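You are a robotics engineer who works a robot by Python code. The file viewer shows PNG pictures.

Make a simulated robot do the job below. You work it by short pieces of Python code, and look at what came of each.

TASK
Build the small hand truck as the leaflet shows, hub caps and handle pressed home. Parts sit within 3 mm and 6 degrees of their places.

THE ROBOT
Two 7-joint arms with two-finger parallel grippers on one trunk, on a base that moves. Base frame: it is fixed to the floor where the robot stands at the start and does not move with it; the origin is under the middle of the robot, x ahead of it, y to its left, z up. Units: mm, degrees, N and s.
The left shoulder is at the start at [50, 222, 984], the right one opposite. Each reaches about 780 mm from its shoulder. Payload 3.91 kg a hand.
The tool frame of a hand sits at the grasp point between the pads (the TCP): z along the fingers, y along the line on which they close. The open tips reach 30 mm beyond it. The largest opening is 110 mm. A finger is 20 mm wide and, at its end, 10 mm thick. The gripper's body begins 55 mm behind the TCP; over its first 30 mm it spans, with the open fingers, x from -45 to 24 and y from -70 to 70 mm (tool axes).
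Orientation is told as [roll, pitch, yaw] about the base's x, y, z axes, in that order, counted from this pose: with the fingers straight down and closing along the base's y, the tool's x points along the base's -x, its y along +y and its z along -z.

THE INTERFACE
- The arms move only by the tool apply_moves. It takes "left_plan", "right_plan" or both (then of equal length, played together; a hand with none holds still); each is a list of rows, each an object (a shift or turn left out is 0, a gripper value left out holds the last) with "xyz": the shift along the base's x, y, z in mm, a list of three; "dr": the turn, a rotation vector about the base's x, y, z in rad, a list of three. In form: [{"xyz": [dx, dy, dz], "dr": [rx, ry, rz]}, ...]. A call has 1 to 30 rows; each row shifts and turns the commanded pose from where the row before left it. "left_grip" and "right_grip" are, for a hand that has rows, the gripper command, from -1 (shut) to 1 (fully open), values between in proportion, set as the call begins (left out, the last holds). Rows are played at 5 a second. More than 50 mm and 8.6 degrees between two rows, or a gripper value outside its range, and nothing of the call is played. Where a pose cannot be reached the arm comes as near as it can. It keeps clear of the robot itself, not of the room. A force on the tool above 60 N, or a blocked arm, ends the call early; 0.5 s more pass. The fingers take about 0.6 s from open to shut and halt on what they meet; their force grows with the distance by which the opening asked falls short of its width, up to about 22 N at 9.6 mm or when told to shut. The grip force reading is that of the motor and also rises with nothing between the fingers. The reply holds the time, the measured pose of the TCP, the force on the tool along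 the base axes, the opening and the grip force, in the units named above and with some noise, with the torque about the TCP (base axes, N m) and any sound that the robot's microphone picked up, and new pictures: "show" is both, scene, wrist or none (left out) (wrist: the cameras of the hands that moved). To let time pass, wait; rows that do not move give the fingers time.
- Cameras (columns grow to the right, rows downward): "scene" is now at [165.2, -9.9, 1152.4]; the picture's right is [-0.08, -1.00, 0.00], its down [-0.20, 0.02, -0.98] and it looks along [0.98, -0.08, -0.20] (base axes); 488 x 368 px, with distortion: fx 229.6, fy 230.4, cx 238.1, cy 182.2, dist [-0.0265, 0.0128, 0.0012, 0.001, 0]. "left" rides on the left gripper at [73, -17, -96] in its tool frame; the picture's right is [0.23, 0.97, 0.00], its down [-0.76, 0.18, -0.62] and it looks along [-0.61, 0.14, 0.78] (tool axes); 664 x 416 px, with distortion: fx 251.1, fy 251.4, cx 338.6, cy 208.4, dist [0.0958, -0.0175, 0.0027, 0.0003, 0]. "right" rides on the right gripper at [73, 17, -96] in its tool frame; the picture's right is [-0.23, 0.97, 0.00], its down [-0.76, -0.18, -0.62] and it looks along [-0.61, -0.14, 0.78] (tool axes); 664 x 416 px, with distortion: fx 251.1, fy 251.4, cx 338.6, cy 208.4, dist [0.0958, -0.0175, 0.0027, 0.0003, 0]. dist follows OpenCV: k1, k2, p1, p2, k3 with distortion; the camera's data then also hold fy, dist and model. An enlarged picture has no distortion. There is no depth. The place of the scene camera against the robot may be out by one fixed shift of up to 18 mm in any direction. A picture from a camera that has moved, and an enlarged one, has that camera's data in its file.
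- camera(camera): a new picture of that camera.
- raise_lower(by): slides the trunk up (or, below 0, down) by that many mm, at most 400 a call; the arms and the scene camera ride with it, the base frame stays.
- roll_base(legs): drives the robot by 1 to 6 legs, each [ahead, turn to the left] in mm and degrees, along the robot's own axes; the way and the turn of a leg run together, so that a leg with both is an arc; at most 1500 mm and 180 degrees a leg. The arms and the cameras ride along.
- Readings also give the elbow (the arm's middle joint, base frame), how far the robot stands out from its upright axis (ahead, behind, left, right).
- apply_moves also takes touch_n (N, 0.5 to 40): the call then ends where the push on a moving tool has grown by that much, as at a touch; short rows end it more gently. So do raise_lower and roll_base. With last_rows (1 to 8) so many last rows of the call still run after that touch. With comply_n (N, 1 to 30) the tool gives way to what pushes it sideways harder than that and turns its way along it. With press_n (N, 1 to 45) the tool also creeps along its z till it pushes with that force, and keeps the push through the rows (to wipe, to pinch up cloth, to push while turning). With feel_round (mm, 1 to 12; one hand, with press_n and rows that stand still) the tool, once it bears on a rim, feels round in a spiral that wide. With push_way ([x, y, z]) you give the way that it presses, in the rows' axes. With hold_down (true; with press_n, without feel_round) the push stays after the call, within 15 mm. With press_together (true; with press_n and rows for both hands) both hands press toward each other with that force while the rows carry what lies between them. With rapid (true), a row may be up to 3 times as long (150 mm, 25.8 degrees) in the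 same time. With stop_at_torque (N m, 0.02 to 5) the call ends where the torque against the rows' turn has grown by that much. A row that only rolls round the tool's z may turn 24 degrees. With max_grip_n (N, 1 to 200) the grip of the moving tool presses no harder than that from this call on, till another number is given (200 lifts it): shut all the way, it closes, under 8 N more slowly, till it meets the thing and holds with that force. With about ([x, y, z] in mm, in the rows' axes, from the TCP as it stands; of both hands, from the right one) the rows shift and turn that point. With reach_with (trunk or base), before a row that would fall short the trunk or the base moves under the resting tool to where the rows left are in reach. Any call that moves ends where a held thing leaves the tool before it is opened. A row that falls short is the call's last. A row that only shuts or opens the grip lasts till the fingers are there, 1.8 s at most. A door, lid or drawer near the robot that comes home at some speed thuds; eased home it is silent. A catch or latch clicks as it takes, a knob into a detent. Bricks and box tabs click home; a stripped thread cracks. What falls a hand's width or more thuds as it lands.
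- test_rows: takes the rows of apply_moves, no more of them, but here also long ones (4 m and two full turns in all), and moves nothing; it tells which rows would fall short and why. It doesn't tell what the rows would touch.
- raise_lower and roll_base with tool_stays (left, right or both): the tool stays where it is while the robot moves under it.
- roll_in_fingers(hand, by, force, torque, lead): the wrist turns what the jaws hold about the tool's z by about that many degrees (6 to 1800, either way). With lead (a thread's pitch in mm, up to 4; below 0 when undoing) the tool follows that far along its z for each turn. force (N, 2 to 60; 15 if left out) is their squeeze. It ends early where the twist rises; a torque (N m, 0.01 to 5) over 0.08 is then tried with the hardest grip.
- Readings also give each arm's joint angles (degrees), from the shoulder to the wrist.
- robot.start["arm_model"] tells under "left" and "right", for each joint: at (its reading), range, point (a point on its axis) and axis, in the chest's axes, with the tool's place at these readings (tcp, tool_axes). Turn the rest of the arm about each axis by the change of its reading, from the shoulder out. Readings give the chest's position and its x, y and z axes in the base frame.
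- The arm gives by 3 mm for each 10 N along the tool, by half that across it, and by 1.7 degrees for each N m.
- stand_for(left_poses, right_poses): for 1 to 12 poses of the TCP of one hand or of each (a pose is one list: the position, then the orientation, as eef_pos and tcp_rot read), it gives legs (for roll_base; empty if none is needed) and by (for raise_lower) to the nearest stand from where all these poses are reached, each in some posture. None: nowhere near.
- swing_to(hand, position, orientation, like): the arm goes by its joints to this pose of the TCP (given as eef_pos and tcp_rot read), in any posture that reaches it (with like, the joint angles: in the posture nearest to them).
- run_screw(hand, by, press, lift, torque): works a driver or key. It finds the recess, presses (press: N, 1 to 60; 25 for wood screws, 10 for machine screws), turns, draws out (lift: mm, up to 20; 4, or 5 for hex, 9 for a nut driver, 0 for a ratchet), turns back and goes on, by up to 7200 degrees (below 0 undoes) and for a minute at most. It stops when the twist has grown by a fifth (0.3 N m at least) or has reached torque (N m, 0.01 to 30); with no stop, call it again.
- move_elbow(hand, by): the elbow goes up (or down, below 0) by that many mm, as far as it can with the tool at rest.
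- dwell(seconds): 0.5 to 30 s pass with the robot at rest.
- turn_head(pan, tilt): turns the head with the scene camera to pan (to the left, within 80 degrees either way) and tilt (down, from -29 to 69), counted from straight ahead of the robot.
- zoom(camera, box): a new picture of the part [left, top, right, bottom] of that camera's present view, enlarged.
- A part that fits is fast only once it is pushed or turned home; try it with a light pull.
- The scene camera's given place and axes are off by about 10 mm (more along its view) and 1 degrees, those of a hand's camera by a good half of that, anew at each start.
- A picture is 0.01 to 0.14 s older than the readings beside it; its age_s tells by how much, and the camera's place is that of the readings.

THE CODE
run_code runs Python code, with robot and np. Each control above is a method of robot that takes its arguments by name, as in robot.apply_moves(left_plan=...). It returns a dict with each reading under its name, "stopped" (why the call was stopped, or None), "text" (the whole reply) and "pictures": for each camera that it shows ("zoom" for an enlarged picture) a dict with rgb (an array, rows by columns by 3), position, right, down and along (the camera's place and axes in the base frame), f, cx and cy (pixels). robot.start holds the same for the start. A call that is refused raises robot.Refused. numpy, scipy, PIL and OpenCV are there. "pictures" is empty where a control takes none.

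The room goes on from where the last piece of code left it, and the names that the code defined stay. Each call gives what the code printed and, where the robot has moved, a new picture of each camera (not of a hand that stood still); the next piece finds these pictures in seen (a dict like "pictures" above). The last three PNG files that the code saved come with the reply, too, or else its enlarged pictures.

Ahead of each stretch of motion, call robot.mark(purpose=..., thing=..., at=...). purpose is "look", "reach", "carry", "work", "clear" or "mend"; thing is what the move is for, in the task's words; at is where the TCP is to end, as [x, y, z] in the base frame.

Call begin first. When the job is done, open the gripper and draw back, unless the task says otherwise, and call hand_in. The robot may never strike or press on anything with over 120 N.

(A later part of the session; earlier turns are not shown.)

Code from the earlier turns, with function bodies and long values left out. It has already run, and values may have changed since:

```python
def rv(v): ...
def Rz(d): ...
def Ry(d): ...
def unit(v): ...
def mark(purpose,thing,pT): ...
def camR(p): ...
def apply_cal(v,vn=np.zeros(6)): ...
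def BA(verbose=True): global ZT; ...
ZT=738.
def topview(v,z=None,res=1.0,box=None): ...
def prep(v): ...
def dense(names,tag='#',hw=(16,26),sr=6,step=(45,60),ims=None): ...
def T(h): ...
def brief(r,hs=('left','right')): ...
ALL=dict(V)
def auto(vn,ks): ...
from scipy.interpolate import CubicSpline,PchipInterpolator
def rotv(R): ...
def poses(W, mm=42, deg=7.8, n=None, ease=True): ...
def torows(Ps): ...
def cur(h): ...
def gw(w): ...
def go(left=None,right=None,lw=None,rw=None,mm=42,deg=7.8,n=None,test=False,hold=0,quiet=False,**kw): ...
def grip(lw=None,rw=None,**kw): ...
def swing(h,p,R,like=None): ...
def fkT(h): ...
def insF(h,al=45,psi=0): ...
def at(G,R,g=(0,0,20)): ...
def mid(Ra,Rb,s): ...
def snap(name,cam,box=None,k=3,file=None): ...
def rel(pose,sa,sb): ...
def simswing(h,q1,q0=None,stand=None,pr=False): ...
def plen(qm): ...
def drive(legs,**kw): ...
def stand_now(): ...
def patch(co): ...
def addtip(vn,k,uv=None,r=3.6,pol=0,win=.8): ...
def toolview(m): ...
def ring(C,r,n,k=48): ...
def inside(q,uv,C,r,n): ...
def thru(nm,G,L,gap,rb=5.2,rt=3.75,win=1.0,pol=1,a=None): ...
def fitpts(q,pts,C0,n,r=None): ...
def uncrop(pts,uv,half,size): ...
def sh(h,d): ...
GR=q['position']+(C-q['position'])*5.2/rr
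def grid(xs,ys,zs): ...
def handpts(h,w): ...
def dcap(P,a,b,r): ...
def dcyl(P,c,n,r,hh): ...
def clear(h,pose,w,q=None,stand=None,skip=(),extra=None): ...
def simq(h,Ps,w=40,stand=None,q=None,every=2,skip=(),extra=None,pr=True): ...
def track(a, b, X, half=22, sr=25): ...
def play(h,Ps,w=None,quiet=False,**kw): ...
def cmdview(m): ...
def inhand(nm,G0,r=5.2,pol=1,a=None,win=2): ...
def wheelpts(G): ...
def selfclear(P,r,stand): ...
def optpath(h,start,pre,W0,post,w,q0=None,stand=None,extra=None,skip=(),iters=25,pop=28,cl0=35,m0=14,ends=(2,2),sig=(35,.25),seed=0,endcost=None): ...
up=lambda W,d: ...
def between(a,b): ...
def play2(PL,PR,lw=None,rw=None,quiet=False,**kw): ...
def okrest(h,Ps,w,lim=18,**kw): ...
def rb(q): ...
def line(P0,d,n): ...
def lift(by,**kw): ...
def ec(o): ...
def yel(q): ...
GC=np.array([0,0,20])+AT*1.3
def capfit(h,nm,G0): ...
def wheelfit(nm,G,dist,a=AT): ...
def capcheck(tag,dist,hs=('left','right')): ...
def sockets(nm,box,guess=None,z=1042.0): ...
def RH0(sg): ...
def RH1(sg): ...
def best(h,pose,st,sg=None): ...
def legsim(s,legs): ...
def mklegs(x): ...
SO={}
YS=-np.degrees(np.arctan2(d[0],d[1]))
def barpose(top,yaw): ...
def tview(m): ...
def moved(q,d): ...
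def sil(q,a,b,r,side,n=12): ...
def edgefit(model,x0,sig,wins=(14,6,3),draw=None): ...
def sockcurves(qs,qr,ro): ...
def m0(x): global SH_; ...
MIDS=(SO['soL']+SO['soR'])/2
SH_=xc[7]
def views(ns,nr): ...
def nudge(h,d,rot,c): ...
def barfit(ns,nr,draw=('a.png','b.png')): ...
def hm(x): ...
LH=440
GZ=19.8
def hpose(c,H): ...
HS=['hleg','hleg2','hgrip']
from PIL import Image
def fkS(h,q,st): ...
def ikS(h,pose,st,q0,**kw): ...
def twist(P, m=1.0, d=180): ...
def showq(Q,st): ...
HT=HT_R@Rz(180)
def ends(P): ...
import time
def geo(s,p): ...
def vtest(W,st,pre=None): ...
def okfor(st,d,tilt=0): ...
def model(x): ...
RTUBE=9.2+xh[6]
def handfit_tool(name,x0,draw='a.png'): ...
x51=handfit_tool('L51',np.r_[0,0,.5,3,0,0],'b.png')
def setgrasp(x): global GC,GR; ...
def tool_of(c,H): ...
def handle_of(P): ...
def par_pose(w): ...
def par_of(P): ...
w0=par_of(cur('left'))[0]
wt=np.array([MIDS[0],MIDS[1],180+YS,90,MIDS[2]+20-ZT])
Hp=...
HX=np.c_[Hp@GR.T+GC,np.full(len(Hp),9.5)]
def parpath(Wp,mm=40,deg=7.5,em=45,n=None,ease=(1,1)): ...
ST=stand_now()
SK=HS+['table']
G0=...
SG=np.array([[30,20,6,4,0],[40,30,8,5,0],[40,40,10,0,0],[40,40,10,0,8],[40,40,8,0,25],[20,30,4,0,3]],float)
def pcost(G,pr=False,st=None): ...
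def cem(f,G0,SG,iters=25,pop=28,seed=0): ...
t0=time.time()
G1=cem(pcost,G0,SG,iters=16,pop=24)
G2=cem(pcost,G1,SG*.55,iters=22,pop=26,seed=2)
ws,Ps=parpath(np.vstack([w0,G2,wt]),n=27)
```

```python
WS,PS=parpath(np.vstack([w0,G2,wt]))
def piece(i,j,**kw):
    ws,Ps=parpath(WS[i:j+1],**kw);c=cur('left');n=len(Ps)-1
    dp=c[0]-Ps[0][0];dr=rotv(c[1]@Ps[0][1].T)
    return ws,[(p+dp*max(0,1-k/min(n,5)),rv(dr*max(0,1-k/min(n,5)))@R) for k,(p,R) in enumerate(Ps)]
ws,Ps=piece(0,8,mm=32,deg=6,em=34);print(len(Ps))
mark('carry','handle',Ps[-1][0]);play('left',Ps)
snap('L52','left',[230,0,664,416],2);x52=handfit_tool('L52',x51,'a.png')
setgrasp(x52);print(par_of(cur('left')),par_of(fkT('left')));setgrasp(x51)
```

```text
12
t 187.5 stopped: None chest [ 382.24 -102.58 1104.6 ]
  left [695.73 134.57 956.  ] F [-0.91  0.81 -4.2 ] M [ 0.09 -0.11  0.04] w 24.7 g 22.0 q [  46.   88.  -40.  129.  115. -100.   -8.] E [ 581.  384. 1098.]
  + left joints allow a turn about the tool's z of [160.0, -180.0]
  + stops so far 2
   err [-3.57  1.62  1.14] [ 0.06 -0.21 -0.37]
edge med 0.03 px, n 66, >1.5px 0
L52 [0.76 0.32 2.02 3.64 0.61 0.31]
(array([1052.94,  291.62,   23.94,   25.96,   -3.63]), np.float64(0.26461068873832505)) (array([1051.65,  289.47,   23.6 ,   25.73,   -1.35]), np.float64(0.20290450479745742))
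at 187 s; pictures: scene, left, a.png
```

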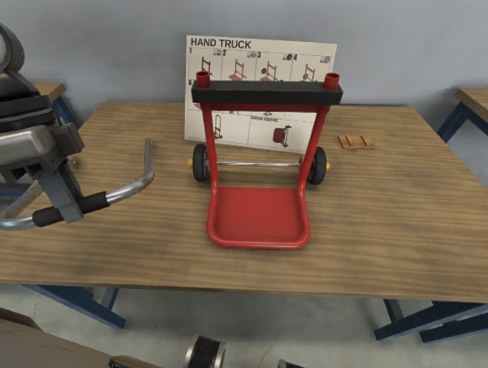

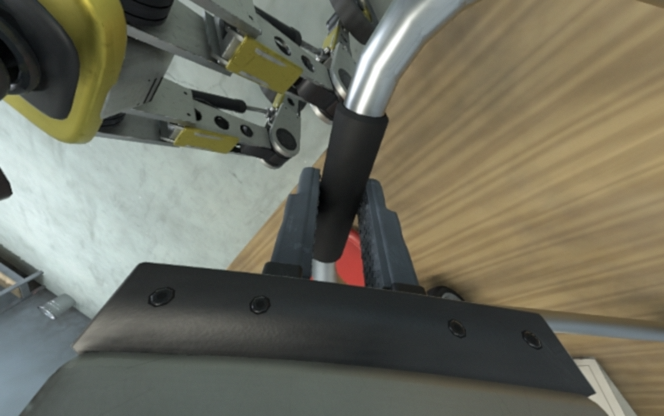

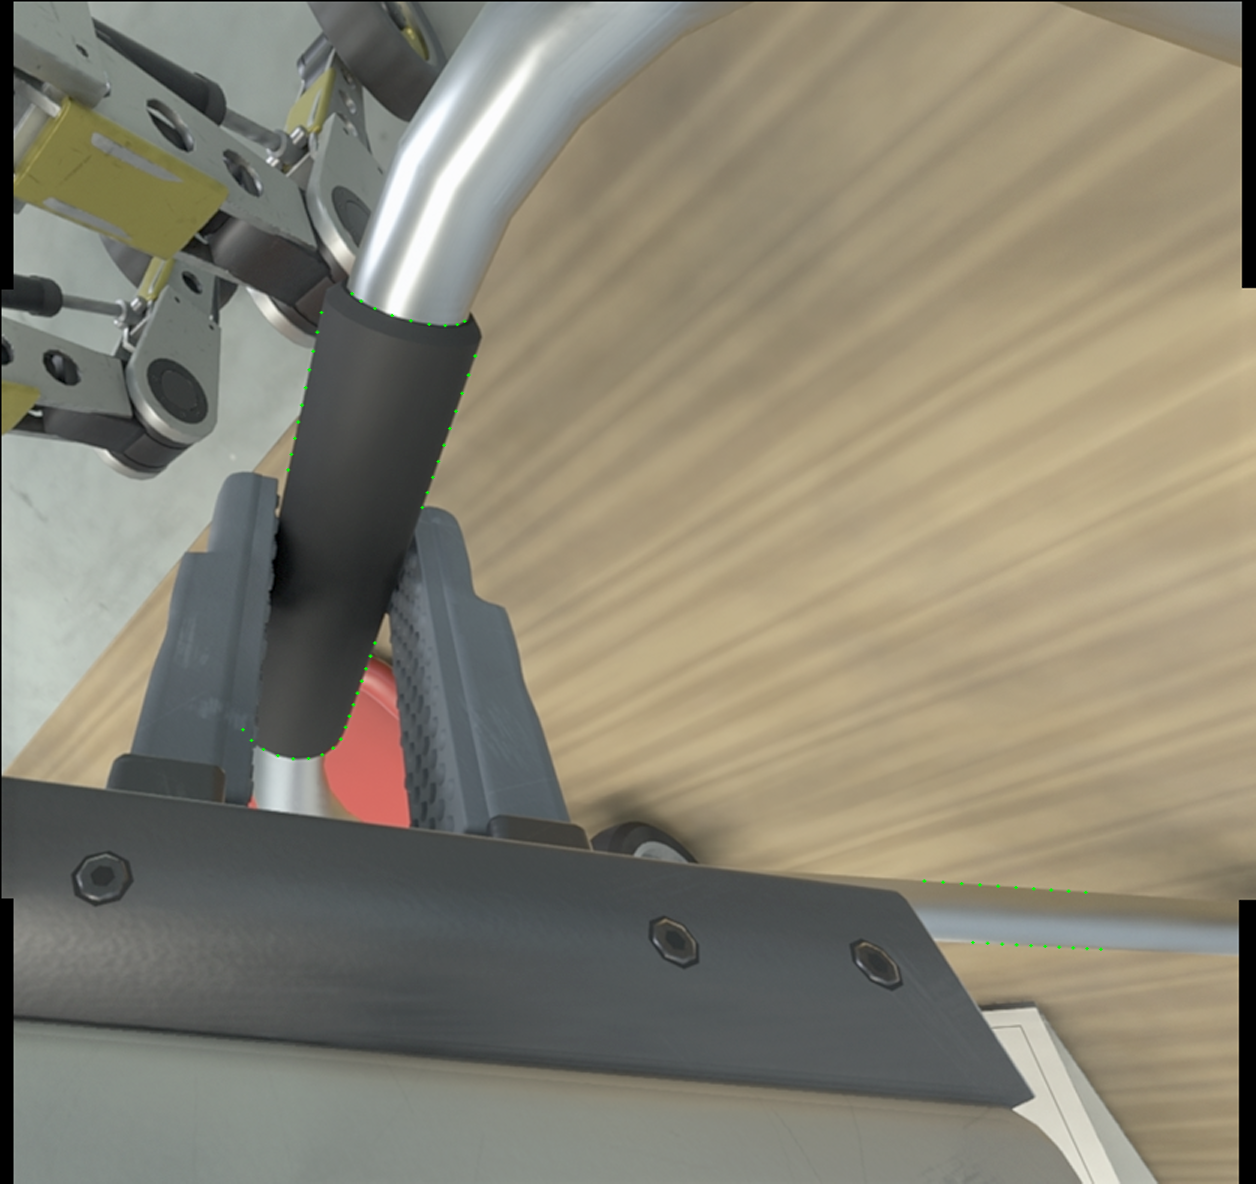

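```python
setgrasp(x52);WS=WS.copy();WS[8]=par_of(cur('left'))[0]
for i in range(9,22):
    WS[i,4]+=np.interp(WS[i,3],[26,50,70,82,90],[-6.6,-5,-3,-2,0]);WS[i,3]+=np.interp(WS[i,3],[26,70],[.8,0])
ws,Ps=piece(8,25,mm=32,deg=6,em=34);print(len(Ps));print(ws.round(1))
mark('carry','handle',Ps[-1][0]);play('left',Ps)
snap('L53','left',[230,0,664,416],2);x53=handfit_tool('L53',x52,'a.png')
setgrasp(x53);print(par_of(cur('left')),par_of(fkT('left')))
```

```text
24
[[1052.9  291.6   23.9   26.    -3.6]
 [1038.4  293.7   26.1   27.2   -3.5]
 [1009.   295.7   30.2   29.9   -3.3]
 [ 979.   296.1   34.3   32.7   -3.1]
 [ 950.8  296.5   38.7   35.8   -2.8]
 [ 927.5  296.7   43.2   39.1   -2.5]
 [ 912.   296.7   47.6   42.5   -2.2]
 [ 903.1  295.2   51.7   45.9   -1.9]
 [ 895.2  289.3   55.8   49.5   -1.6]
 [ 888.1  280.1   59.8   53.2   -1.2]
 [ 881.7  267.9   63.8   57.    -0.7]
 [ 876.3  253.3   67.8   61.    -0.1]
 [ 871.9  237.1   71.8   65.     0.5]
 [ 868.6  219.8   75.8   69.     1.2]
 [ 866.9  202.8   79.9   73.1    1.9]
 [ 867.6  184.1   83.7   77.3    3.3]
 [ 878.3  161.9   87.1   81.7    8.6]
 [ 894.   138.1   89.9   86.    17.7]
 [ 907.9  119.5   94.2   89.1   32.7]
 [ 911.3  114.6   99.6   90.    55.4]
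 [ 909.   115.3  104.5   90.    82.7]
 [ 906.1  116.1  108.7   90.   110.9]
 [ 902.9  117.   112.7   90.   139.2]
 [ 901.2  117.5  114.7   90.   153.4]]
t 192.6 stopped: None chest [ 382.56 -102.42 1104.3 ]
  left [ 891.47  136.81 1333.  ] F [-0.14  0.52 -5.8 ] M [ 0.07 -0.01  0.01] w 24.7 g 21.9 q [ 84.  72. -29.  86. 128. -69.  65.] E [ 646.  353. 1111.]
  + left joints allow a turn about the tool's z of [240.0, -110.0]
  + stops so far 2
   err [-1.08 -0.65  0.29] [ 0.18 -0.01 -0.1 ]
edge med 0.10 px, n 66, >1.5px 4
L53 [0.73 0.32 2.47 3.59 1.18 0.29]
(array([900.95, 117.29, 114.11,  89.95, 153.32]), np.float64(0.03861963672100324)) (array([899.7 , 118.  , 113.98,  89.74, 152.21]), np.float64(-0.0590153222699551))
at 193 s; pictures: scene, left, a.png
```

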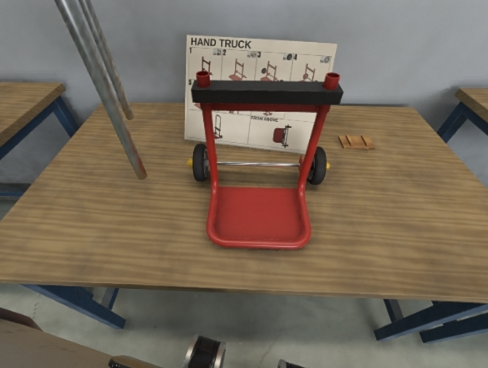

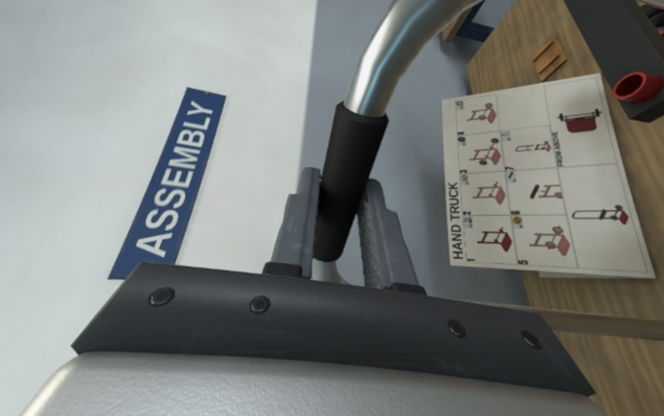

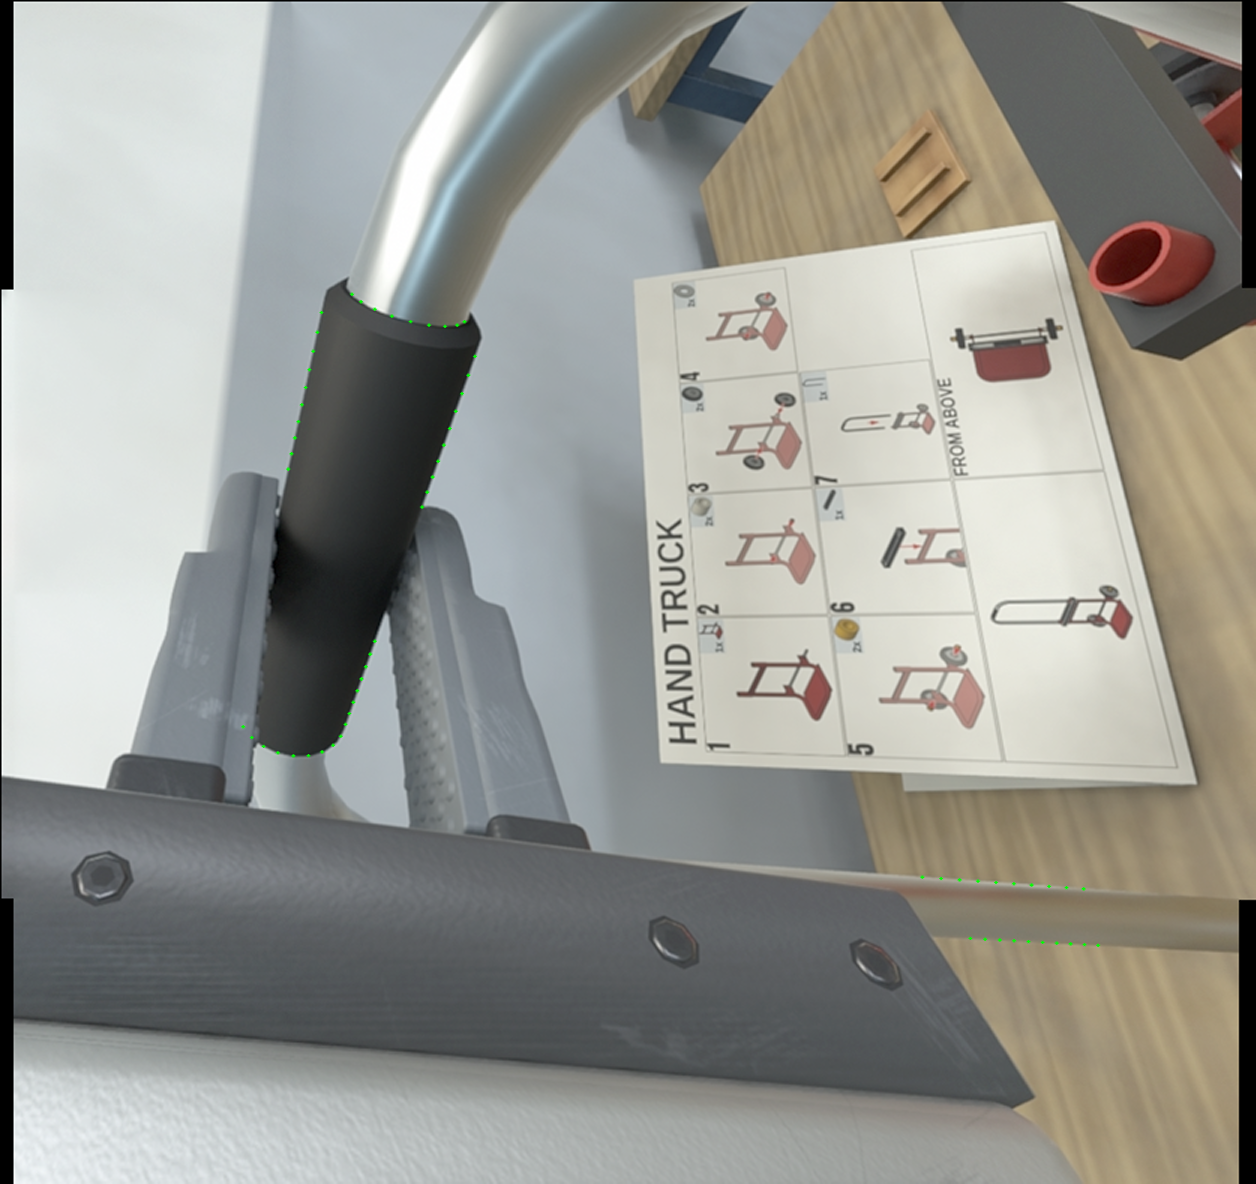

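```python
SB=[186,0,350,124];RB=[265,185,375,254]
snap('S38','scene',SB,2);snap('R38','right',RB,1)
snap('S39','scene',[40,0,350,234],3);snap('R39','right',[250,70,450,250],2)
qs,qr,qs2,qr2=[tview(ALL[n]) for n in ('S38','R38','S39','R39')]
for a,b in ((qs2,qs),(qr2,qr)):
    print(a['position']-b['position'],np.degrees(rotv(camR(a)@camR(b).T)))
    for k in ('position','right','down','along'): a[k]=b[k]
print(SH_)
def sockc(a,b,S,ro=11.6):
    C=[]
    for k in S:
        for sd in (1,-1):
            C.append((a,sil(a,S[k]-[0,0,19],S[k]-[0,0,2],ro,sd,10)));C.append((b,sil(b,S[k]-[0,0,19],S[k]-[0,0,2],ro,sd,10)))
        d=unit((b['position']-S[k])*[1,1,0]);C.append((b,np.array([S[k]+ro*(Rz(t)@d) for t in np.linspace(-55,55,8)])))
        d=unit((a['position']-S[k])*[1,1,0]);C.append((a,np.array([S[k]+ro*(Rz(t)@d) for t in np.linspace(110,250,10)])))
        C.append((a,np.array([S[k]+9.75*(Rz(t)@d) for t in np.linspace(-100,100,14)])))
    return C
def model(x): return sockc(qs,moved(qr,x[:6]),{'soL':SO['soL']+x[6:9]+[x[9],0,0],'soR':SO['soR']+x[6:9]-[x[9],0,0]},11.6+x[10])
xc2=edgefit(model,np.zeros(11),np.r_[1.5,1.5,1.5,.15,.15,.15,.6,.6,.6,.3,.3],(16,8,3),('a.png','b.png'));print(xc2)
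Image.fromarray(ALL['R39']['rgb']).rotate(180).save('c.png')
```

```text
[-0.  0. -0.] [-0.  0. -0.]
[0. 0. 0.] [0. 0. 0.]
64.60232750804101
edge med 0.23 px, n 144, >1.5px 4
[-0.01 -1.34 -0.72  0.03  0.03  0.04  0.16  0.45 -0.09  0.19 -0.28]
at 193 s; pictures: a.png, b.png, c.png
```

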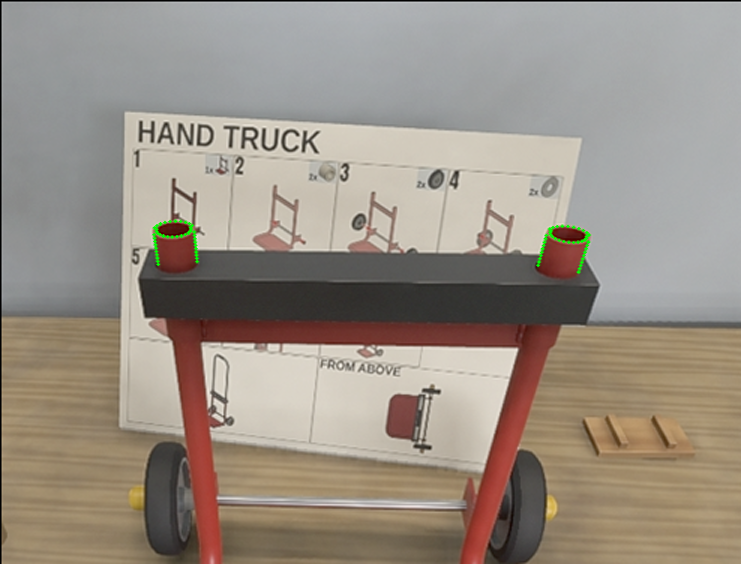

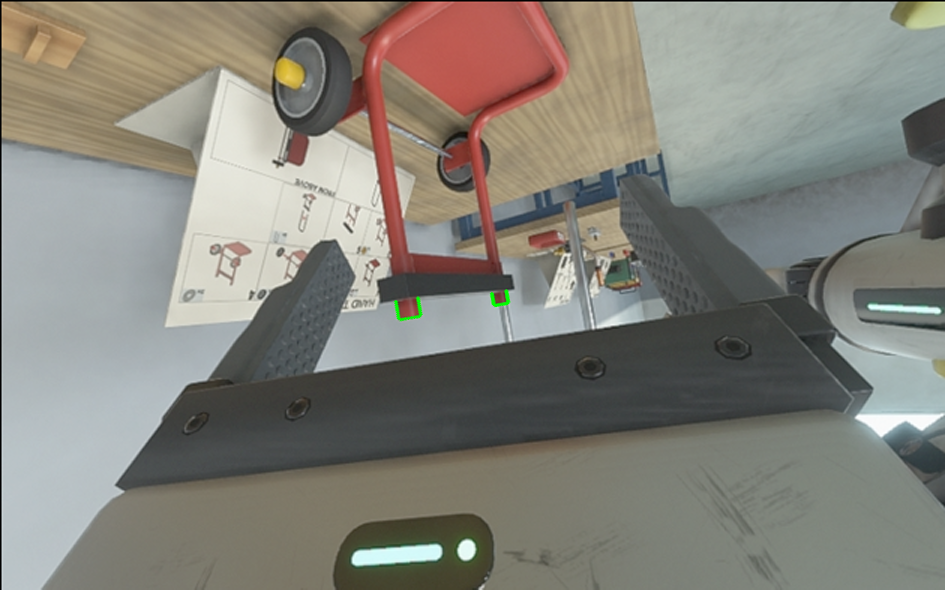

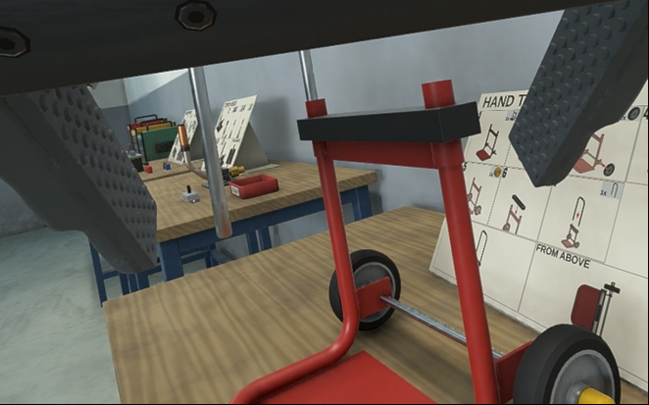

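```python
snap('S38','scene',SB,6);snap('R38','right',RB,6)
snap('S39','scene',[45,0,165,190],4);snap('R39','right',[330,130,440,235],4)
qs,qr,qs2,qr2=[tview(ALL[n]) for n in ('S38','R38','S39','R39')]
xc2=edgefit(model,np.zeros(11),np.r_[1.5,1.5,1.5,.15,.15,.15,.6,.6,.6,.3,.3],(16,8,3),('a.png','b.png'));print(xc2)
c0,Hh0=handle_of(fkT('left'))
def model2(x):
    c=c0+x[:3];H=rv(np.radians(x[3:6]))@Hh0;L=LH+x[6];rt=RTUBE+x[7];X=lambda *p:c+H@np.array(p,float);b=moved(qr2,xc2[:6]);C=[]
    for s in (-110,110):
        for sd in (1,-1):
            C.append((qs2,sil(qs2,X(L-6,s,0),X(L-(180 if s<0 else 60),s,0),rt,sd,14)))
            C.append((b,sil(b,X(L-(6 if s<0 else 160),s,0),X(L-200,s,0),rt,sd,14)))
        for q in ((qs2,b) if s<0 else (qs2,)):
            d=unit((q['position']-X(L,s,0))*[1,1,0]);C.append((q,np.array([X(L-1,s,0)+rt*(Rz(t)@d) for t in np.linspace(-50,50,8)])))
    return C
x=edgefit(model2,np.zeros(8),np.r_[1.5,1.5,1,.6,.6,.8,3,.3],(16,8,3),('c.png','d.png'));print(x)
A=[Image.open(f) for f in ('c.png','d.png')];im=Image.new('RGB',(sum(a.width for a in A),max(a.height for a in A)));im.paste(A[0],(0,0));im.paste(A[1],(A[0].width,0))
for f in ('a.png','b.png'): Image.open(f).copy().save(f)
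im.save('e.png')
```

```text
edge med 0.12 px, n 144, >1.5px 5
[-0.76 -2.39 -1.69 -0.01  0.04 -0.01 -0.09  0.23 -0.25  0.16  0.03]
edge med 0.21 px, n 125, >1.5px 7
[ 0.18  2.47 -0.03 -0.12  0.22 -0.    0.26  0.07]
at 193 s; pictures: a.png, b.png, e.png
```

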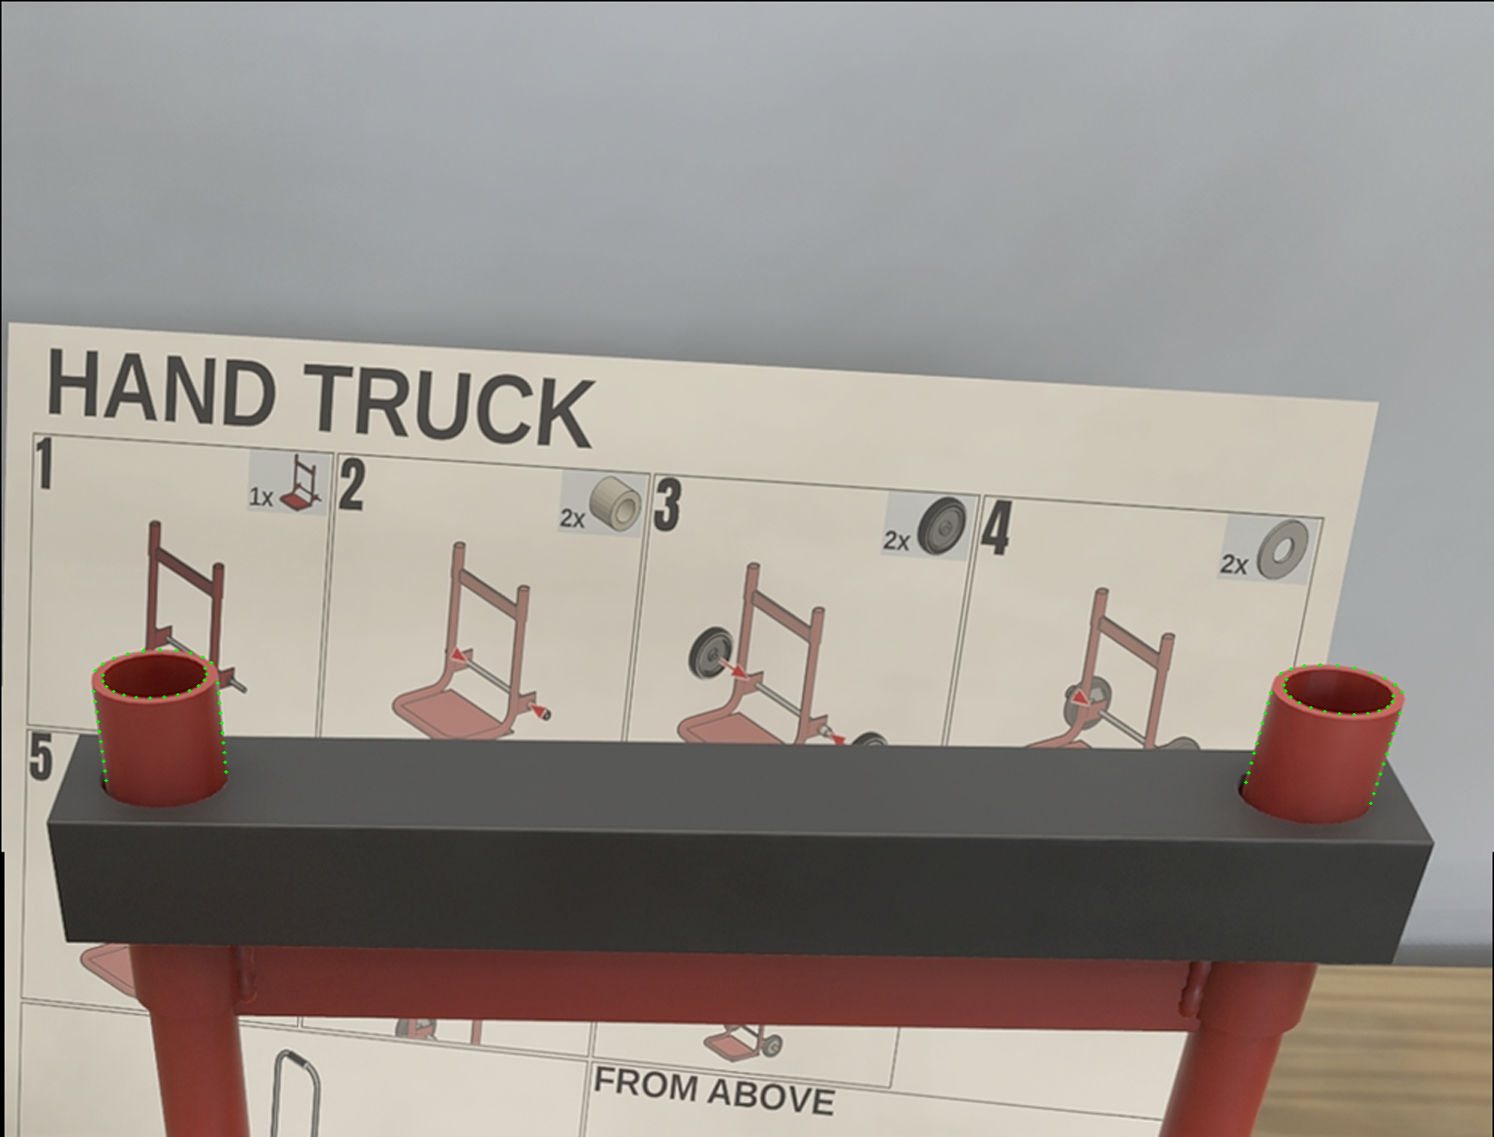

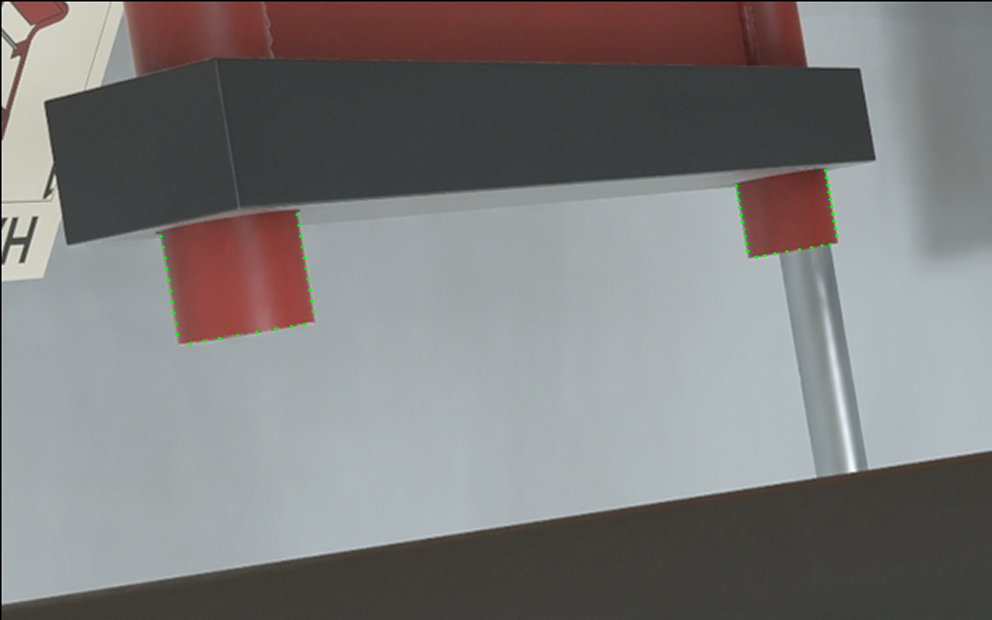

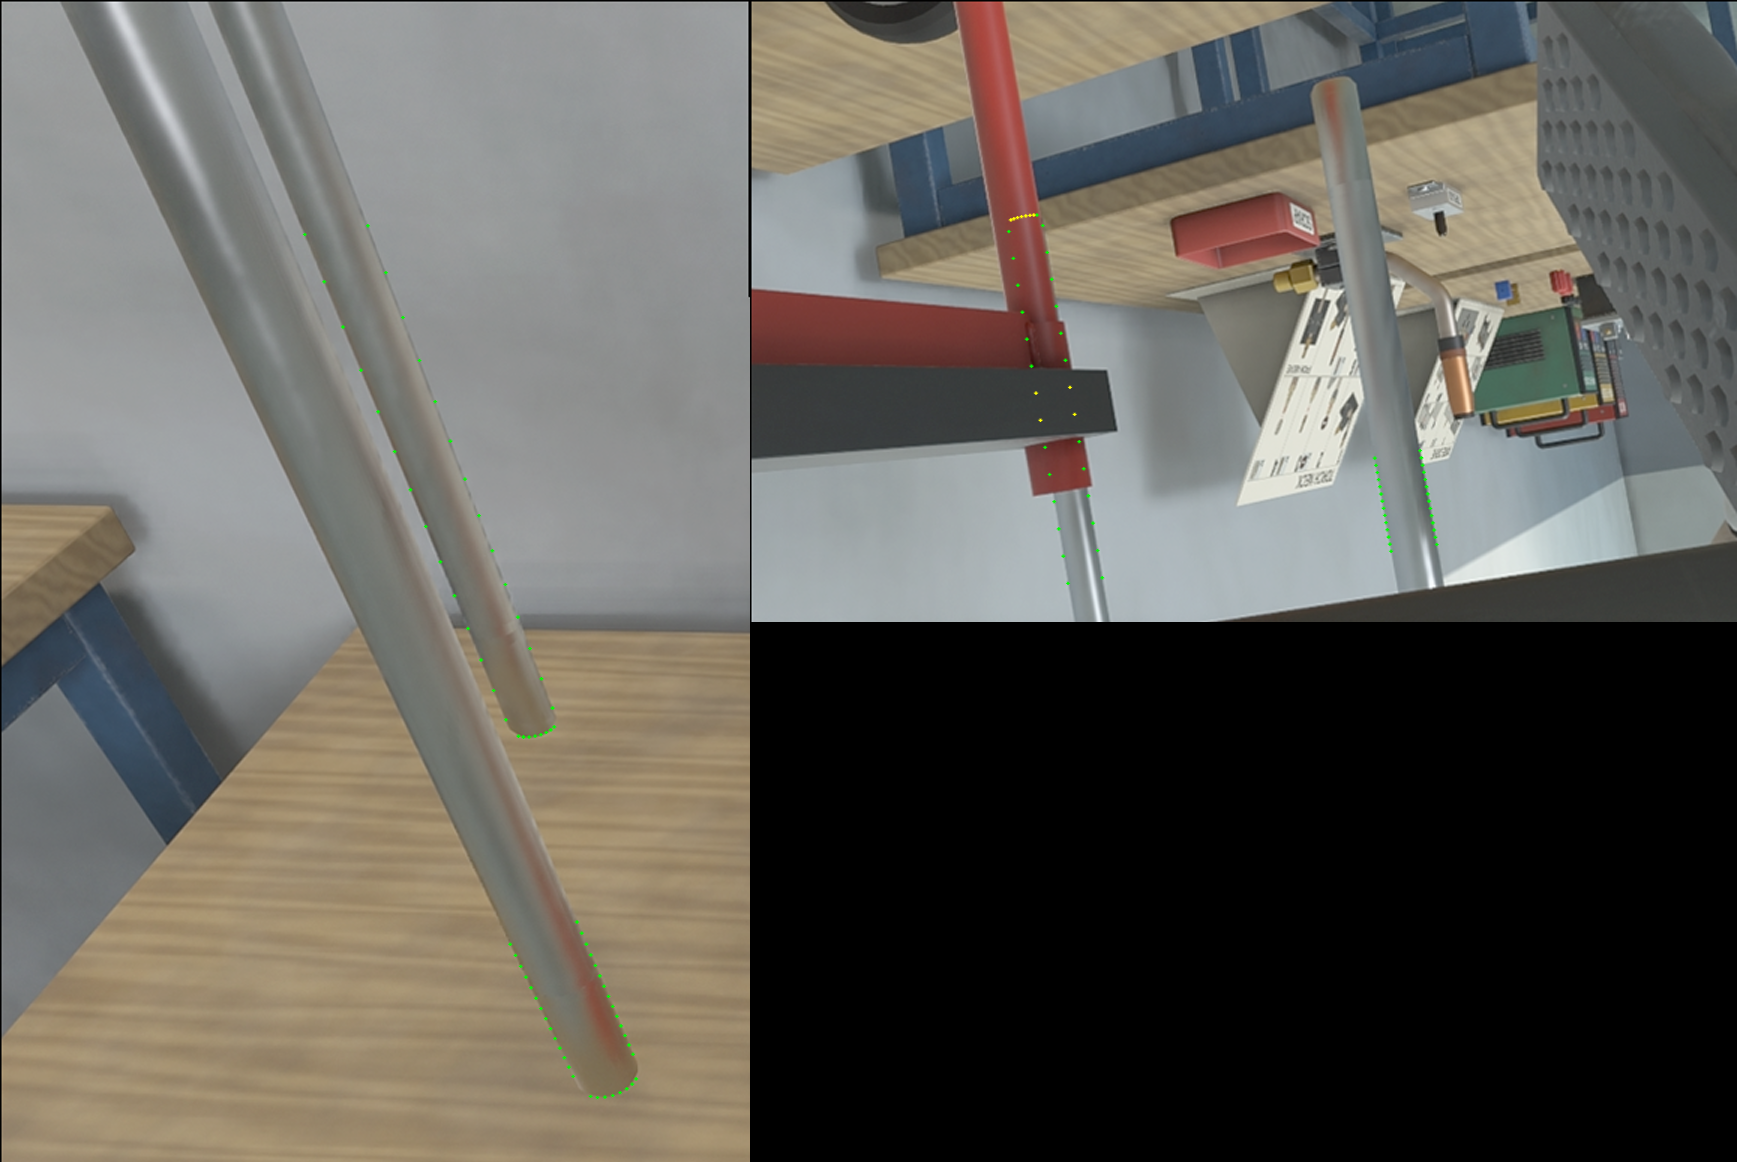

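```python
SO2={'soL':SO['soL']+xc2[6:9]+[xc2[9],0,0],'soR':SO['soR']+xc2[6:9]-[xc2[9],0,0]};M2=(SO2['soL']+SO2['soR'])/2
d_=SO2['soL']-SO2['soR'];YS2=-np.degrees(np.arctan2(d_[0],d_[1]));print(M2,YS2)
wt2=np.array([M2[0],M2[1],180+YS2,90,M2[2]+13-ZT])
g5=G2[5].copy();g5[4]-=4
ws,Ps=parpath([par_of(cur('left'))[0],G2[4],g5,wt2],mm=36,deg=7,em=40,ease=(1,3))
c=cur('left');dp=c[0]-Ps[0][0];dr=rotv(c[1]@Ps[0][1].T);Ps=[(p+dp*max(0,1-k/5),rv(dr*max(0,1-k/5))@R) for k,(p,R) in enumerate(Ps)]
HX=np.c_[Hp@GR.T+GC,np.full(len(Hp),9.5)]
o=simq('left',Ps,25,every=2,skip=SK,extra=HX)
t_=robot.test_rows(left_plan=torows(Ps+[up(Ps[-1],-45),up(Ps[-1],-90)]))['text'];print(t_)
if 'every' in t_ and min(a[3] for a in o)>5:
    mark('carry','handle',Ps[-1][0]);play('left',Ps)
    snap('S40','scene',SB,6,'b.png');snap('R40','right',RB,6,'c.png')
    snap('L54','left',[230,0,664,416],2);x54=handfit_tool('L54',x53,'a.png')
```

```text
[ 892.12 -157.15 1042.12] -1.697634716226949
0 [ 893.  137. 1333.] [ 84.  72. -29.  86. 128. -69.  65.] e0 m36 c117 bar [ 647.  351. 1111.]
2 [ 884.  139. 1382.] [ 97.  68. -33.  85. 116. -71.  77.] e0 m44 c109 bar [ 659.  340. 1136.]
4 [ 872.  137. 1442.] [114.  62. -38.  83.  99. -76.  92.] e0 m39 c92 bar [ 670.  322. 1178.]
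6 [ 862.  109. 1480.] [125.  55. -46.  85.  81. -80. 107.] e0 m35 c66 bar [ 675.  299. 1219.]
8 [ 854.   56. 1508.] [133.  44. -54.  85.  65. -87. 121.] e0 m28 c50 upL [ 681.  256. 1266.]
10 [ 850.   -9. 1523.] [138.  31. -62.  80.  54. -93. 131.] e0 m22 c60 bar [ 679.  198. 1307.]
12 [ 855.  -77. 1519.] [139.  19. -67.  73.  48. -95. 138.] e0 m20 c50 bar [ 677.  139. 1327.]
14 [ 865. -133. 1505.] [139.  10. -71.  66.  44. -95. 143.] e0 m20 c22 upL [ 676.   90. 1331.]
16 [ 870. -156. 1497.] [138.   7. -72.  64.  43. -94. 145.] e0 m21 c8 upL [ 676.   72. 1330.]
  worst e 0 m 20 (8, 'upL')
every row is in reach
t 196.8 stopped: None chest [ 382.53 -102.72 1104.6 ]
  left [ 870.3  -156.45 1496.6 ] F [ 0.68 -0.18 -5.9 ] M [0.01 0.12 0.02] w 24.5 g 21.6 q [138.   6. -71.  64.  42. -94. 145.] E [ 676.   71. 1328.]
  + left joints allow a turn about the tool's z of [320.0, -60.0]
  + stops so far 2
   err [ 0.37 -0.24 -0.24] [-0.25  0.01  0.11]
edge med 0.06 px, n 64, >1.5px 3
L54 [0.57 0.42 2.81 3.06 1.79 0.34]
at 197 s; pictures: scene, left, b.png, c.png, a.png
```

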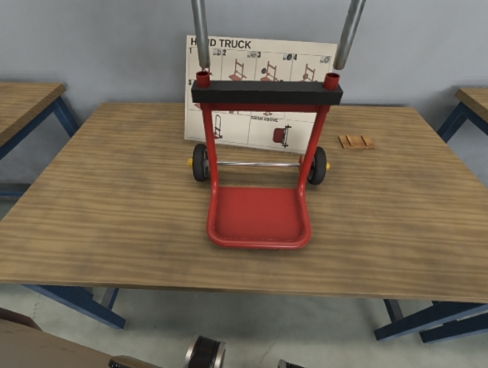

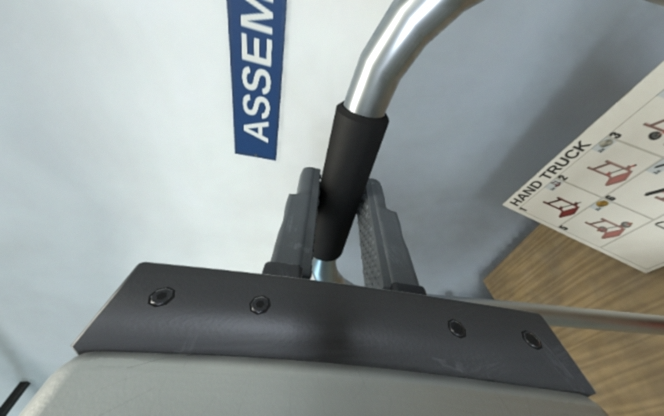

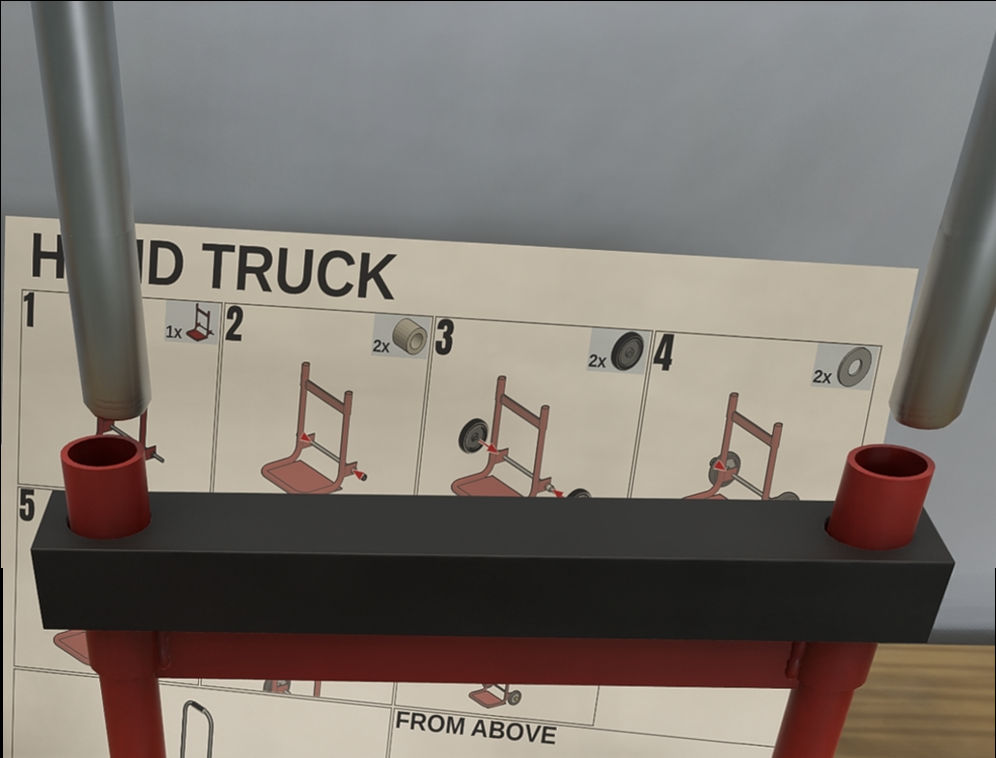

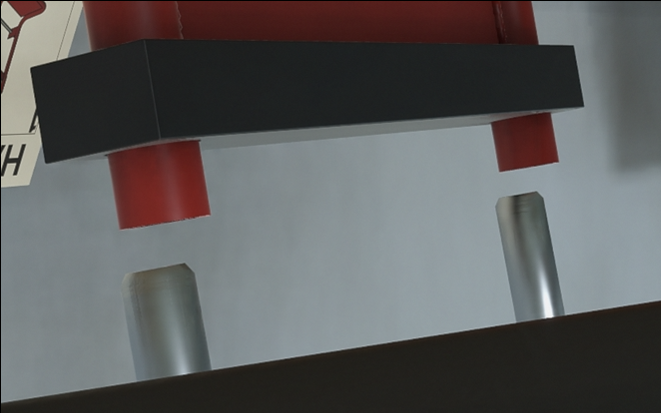

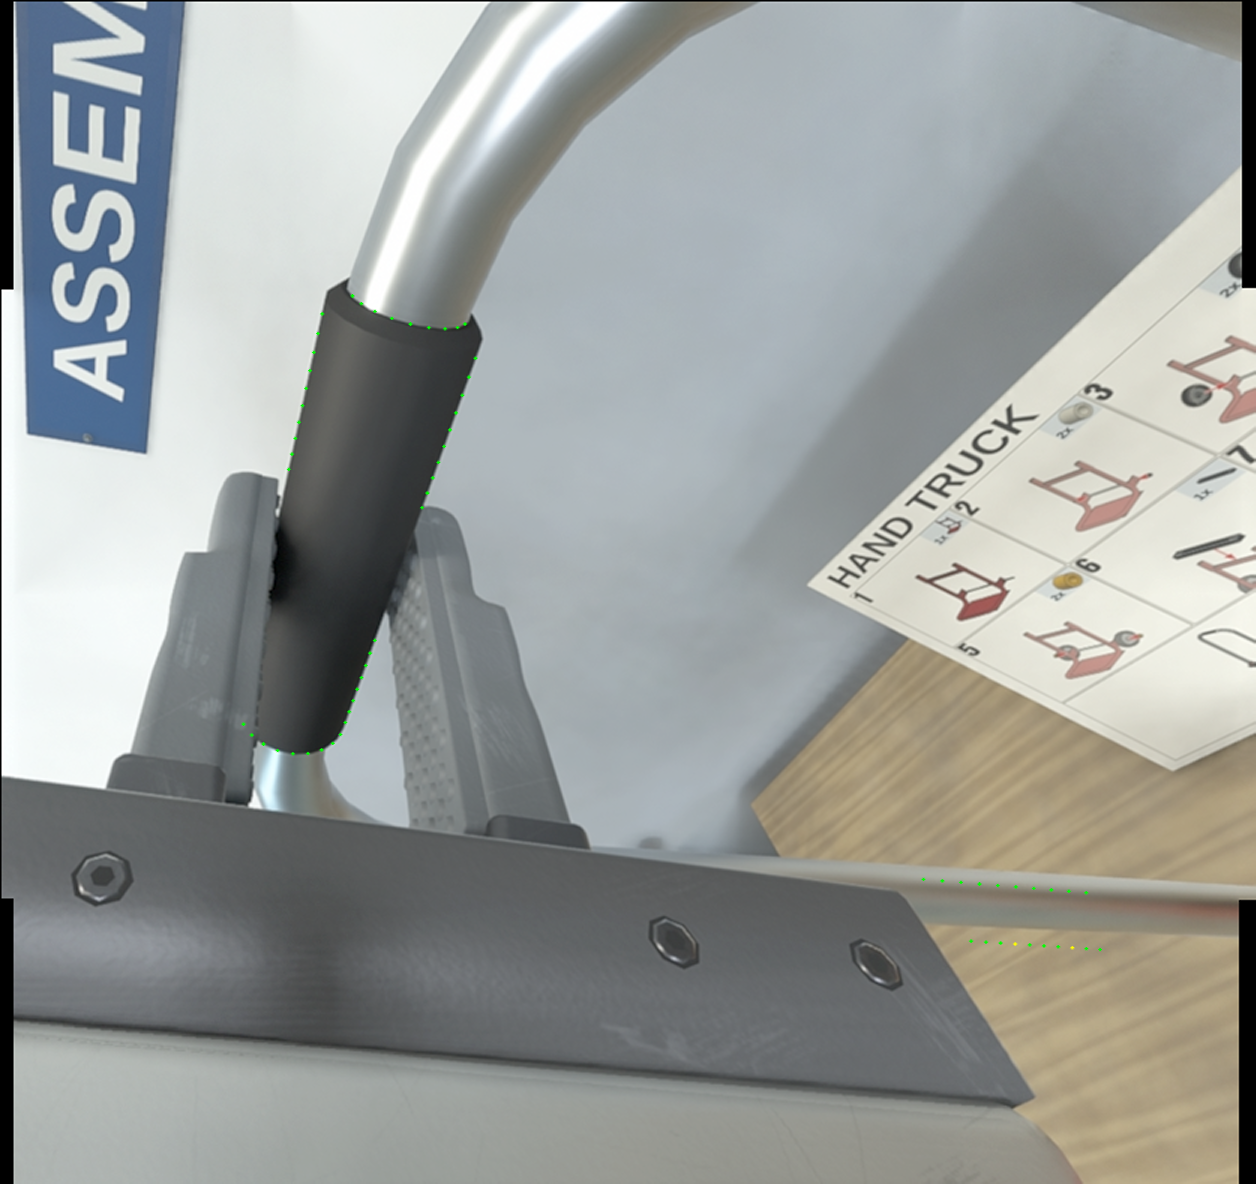

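```python
x54=handfit_tool('L54',np.r_[x54[:3],4.0,1.8,.33],'a.png');setgrasp(x54)
SB=[184,0,372,112]
def views2(ns,nr):
    qs,qr=tview(ALL[ns]),tview(ALL[nr])
    for q,ref in ((qs,'S38'),(qr,'R38')):
        t=tview(ALL[ref])
        for k in ('position','right','down','along'): q[k]=t[k]
    qr=moved(qr,xc2[:6])
    x=edgefit(lambda x:sockc(moved(qs,x[:6]),moved(qr,x[6:]),SO2),np.zeros(12),np.r_[.5,.5,.5,.03,.03,.03,.5,.5,.5,.03,.03,.03],(5,3));print('cam shift',x)
    return moved(qs,x[:6]),moved(qr,x[6:])
def legfit(a,b,e0,lo=4,draw=('b.png','c.png')):
    c0,H0_=handle_of(fkT('left'))
    def geom(x):
        m=M2+x[:3];c=c0+[x[4],x[5],0];ex=unit(m-c);ey=Rz(180+YS2+x[3])[:,1];ey=unit(ey-ex*(ey@ex));H=np.c_[ex,ey,np.cross(ex,ey)];return m,H
    def model(x):
        m,H=geom(x);rt=9.35+x[6];X=lambda l,s:m+H@np.array([-l,s,0.]);C=[]
        for s in (-110,110):
            for sd in (1,-1):
                C.append((a,sil(a,X(lo,s),X(118-e0[2],s),rt,sd,24)));C.append((b,sil(b,X(lo,s),X((38 if s>0 else 55)-e0[2],s),rt,sd,16)))
            if e0[2]>1:
                d=unit((b['position']-X(0,s))*[1,1,0]);C.append((b,np.array([X(0,s)+7*(Rz(t)@d) for t in np.linspace(-55,55,8)])))
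        return C
    x=edgefit(model,np.r_[e0,0,0,0],np.r_[3,3,3,1,1.5,1.5,.2],(14,8,4,3),draw);m,H=geom(x)
    print('fit',x,'\n leg minus socket L',m-110*H[:,1]-SO2['soL'],'R',m+110*H[:,1]-SO2['soR'],' grip off',m-LH*H[:,0]-M2)
    rot=np.degrees(rotv(Rz(180+YS2)@Ry(90)@H.T));print(' rot needed',rot);return m,H,rot,x
snap('S41','scene',SB,6);snap('R41','right',RB,6)
print(par_of(fkT('left')))
a,b=views2('S41','R41');m,Hm,rot,x=legfit(a,b,[3,-6,13,-.6])
```

```text
edge med 0.03 px, n 66, >1.5px 0
L54 [0.67 0.39 2.67 4.24 1.96 0.28]
(array([ 896.61, -160.38,  177.61,   90.67,  317.08]), np.float64(0.29144245433624955))
edge med 0.18 px, n 144, >1.5px 1
cam shift [ 0.1  -0.21  0.12  0.02 -0.01 -0.01  0.03 -0.22 -0.06  0.01 -0.    0.  ]
edge med 0.03 px, n 160, >1.5px 2
fit [ 2.77 -5.22 10.27 -0.75 -1.53 -1.33  0.03] 
 leg minus socket L [ 4.21 -5.28  9.55] R [ 1.32 -5.16 10.98]  grip off [ -2.01  -2.15 450.23]
 rot needed [0.4  0.62 0.75]
at 197 s; pictures: a.png, b.png, c.png
```

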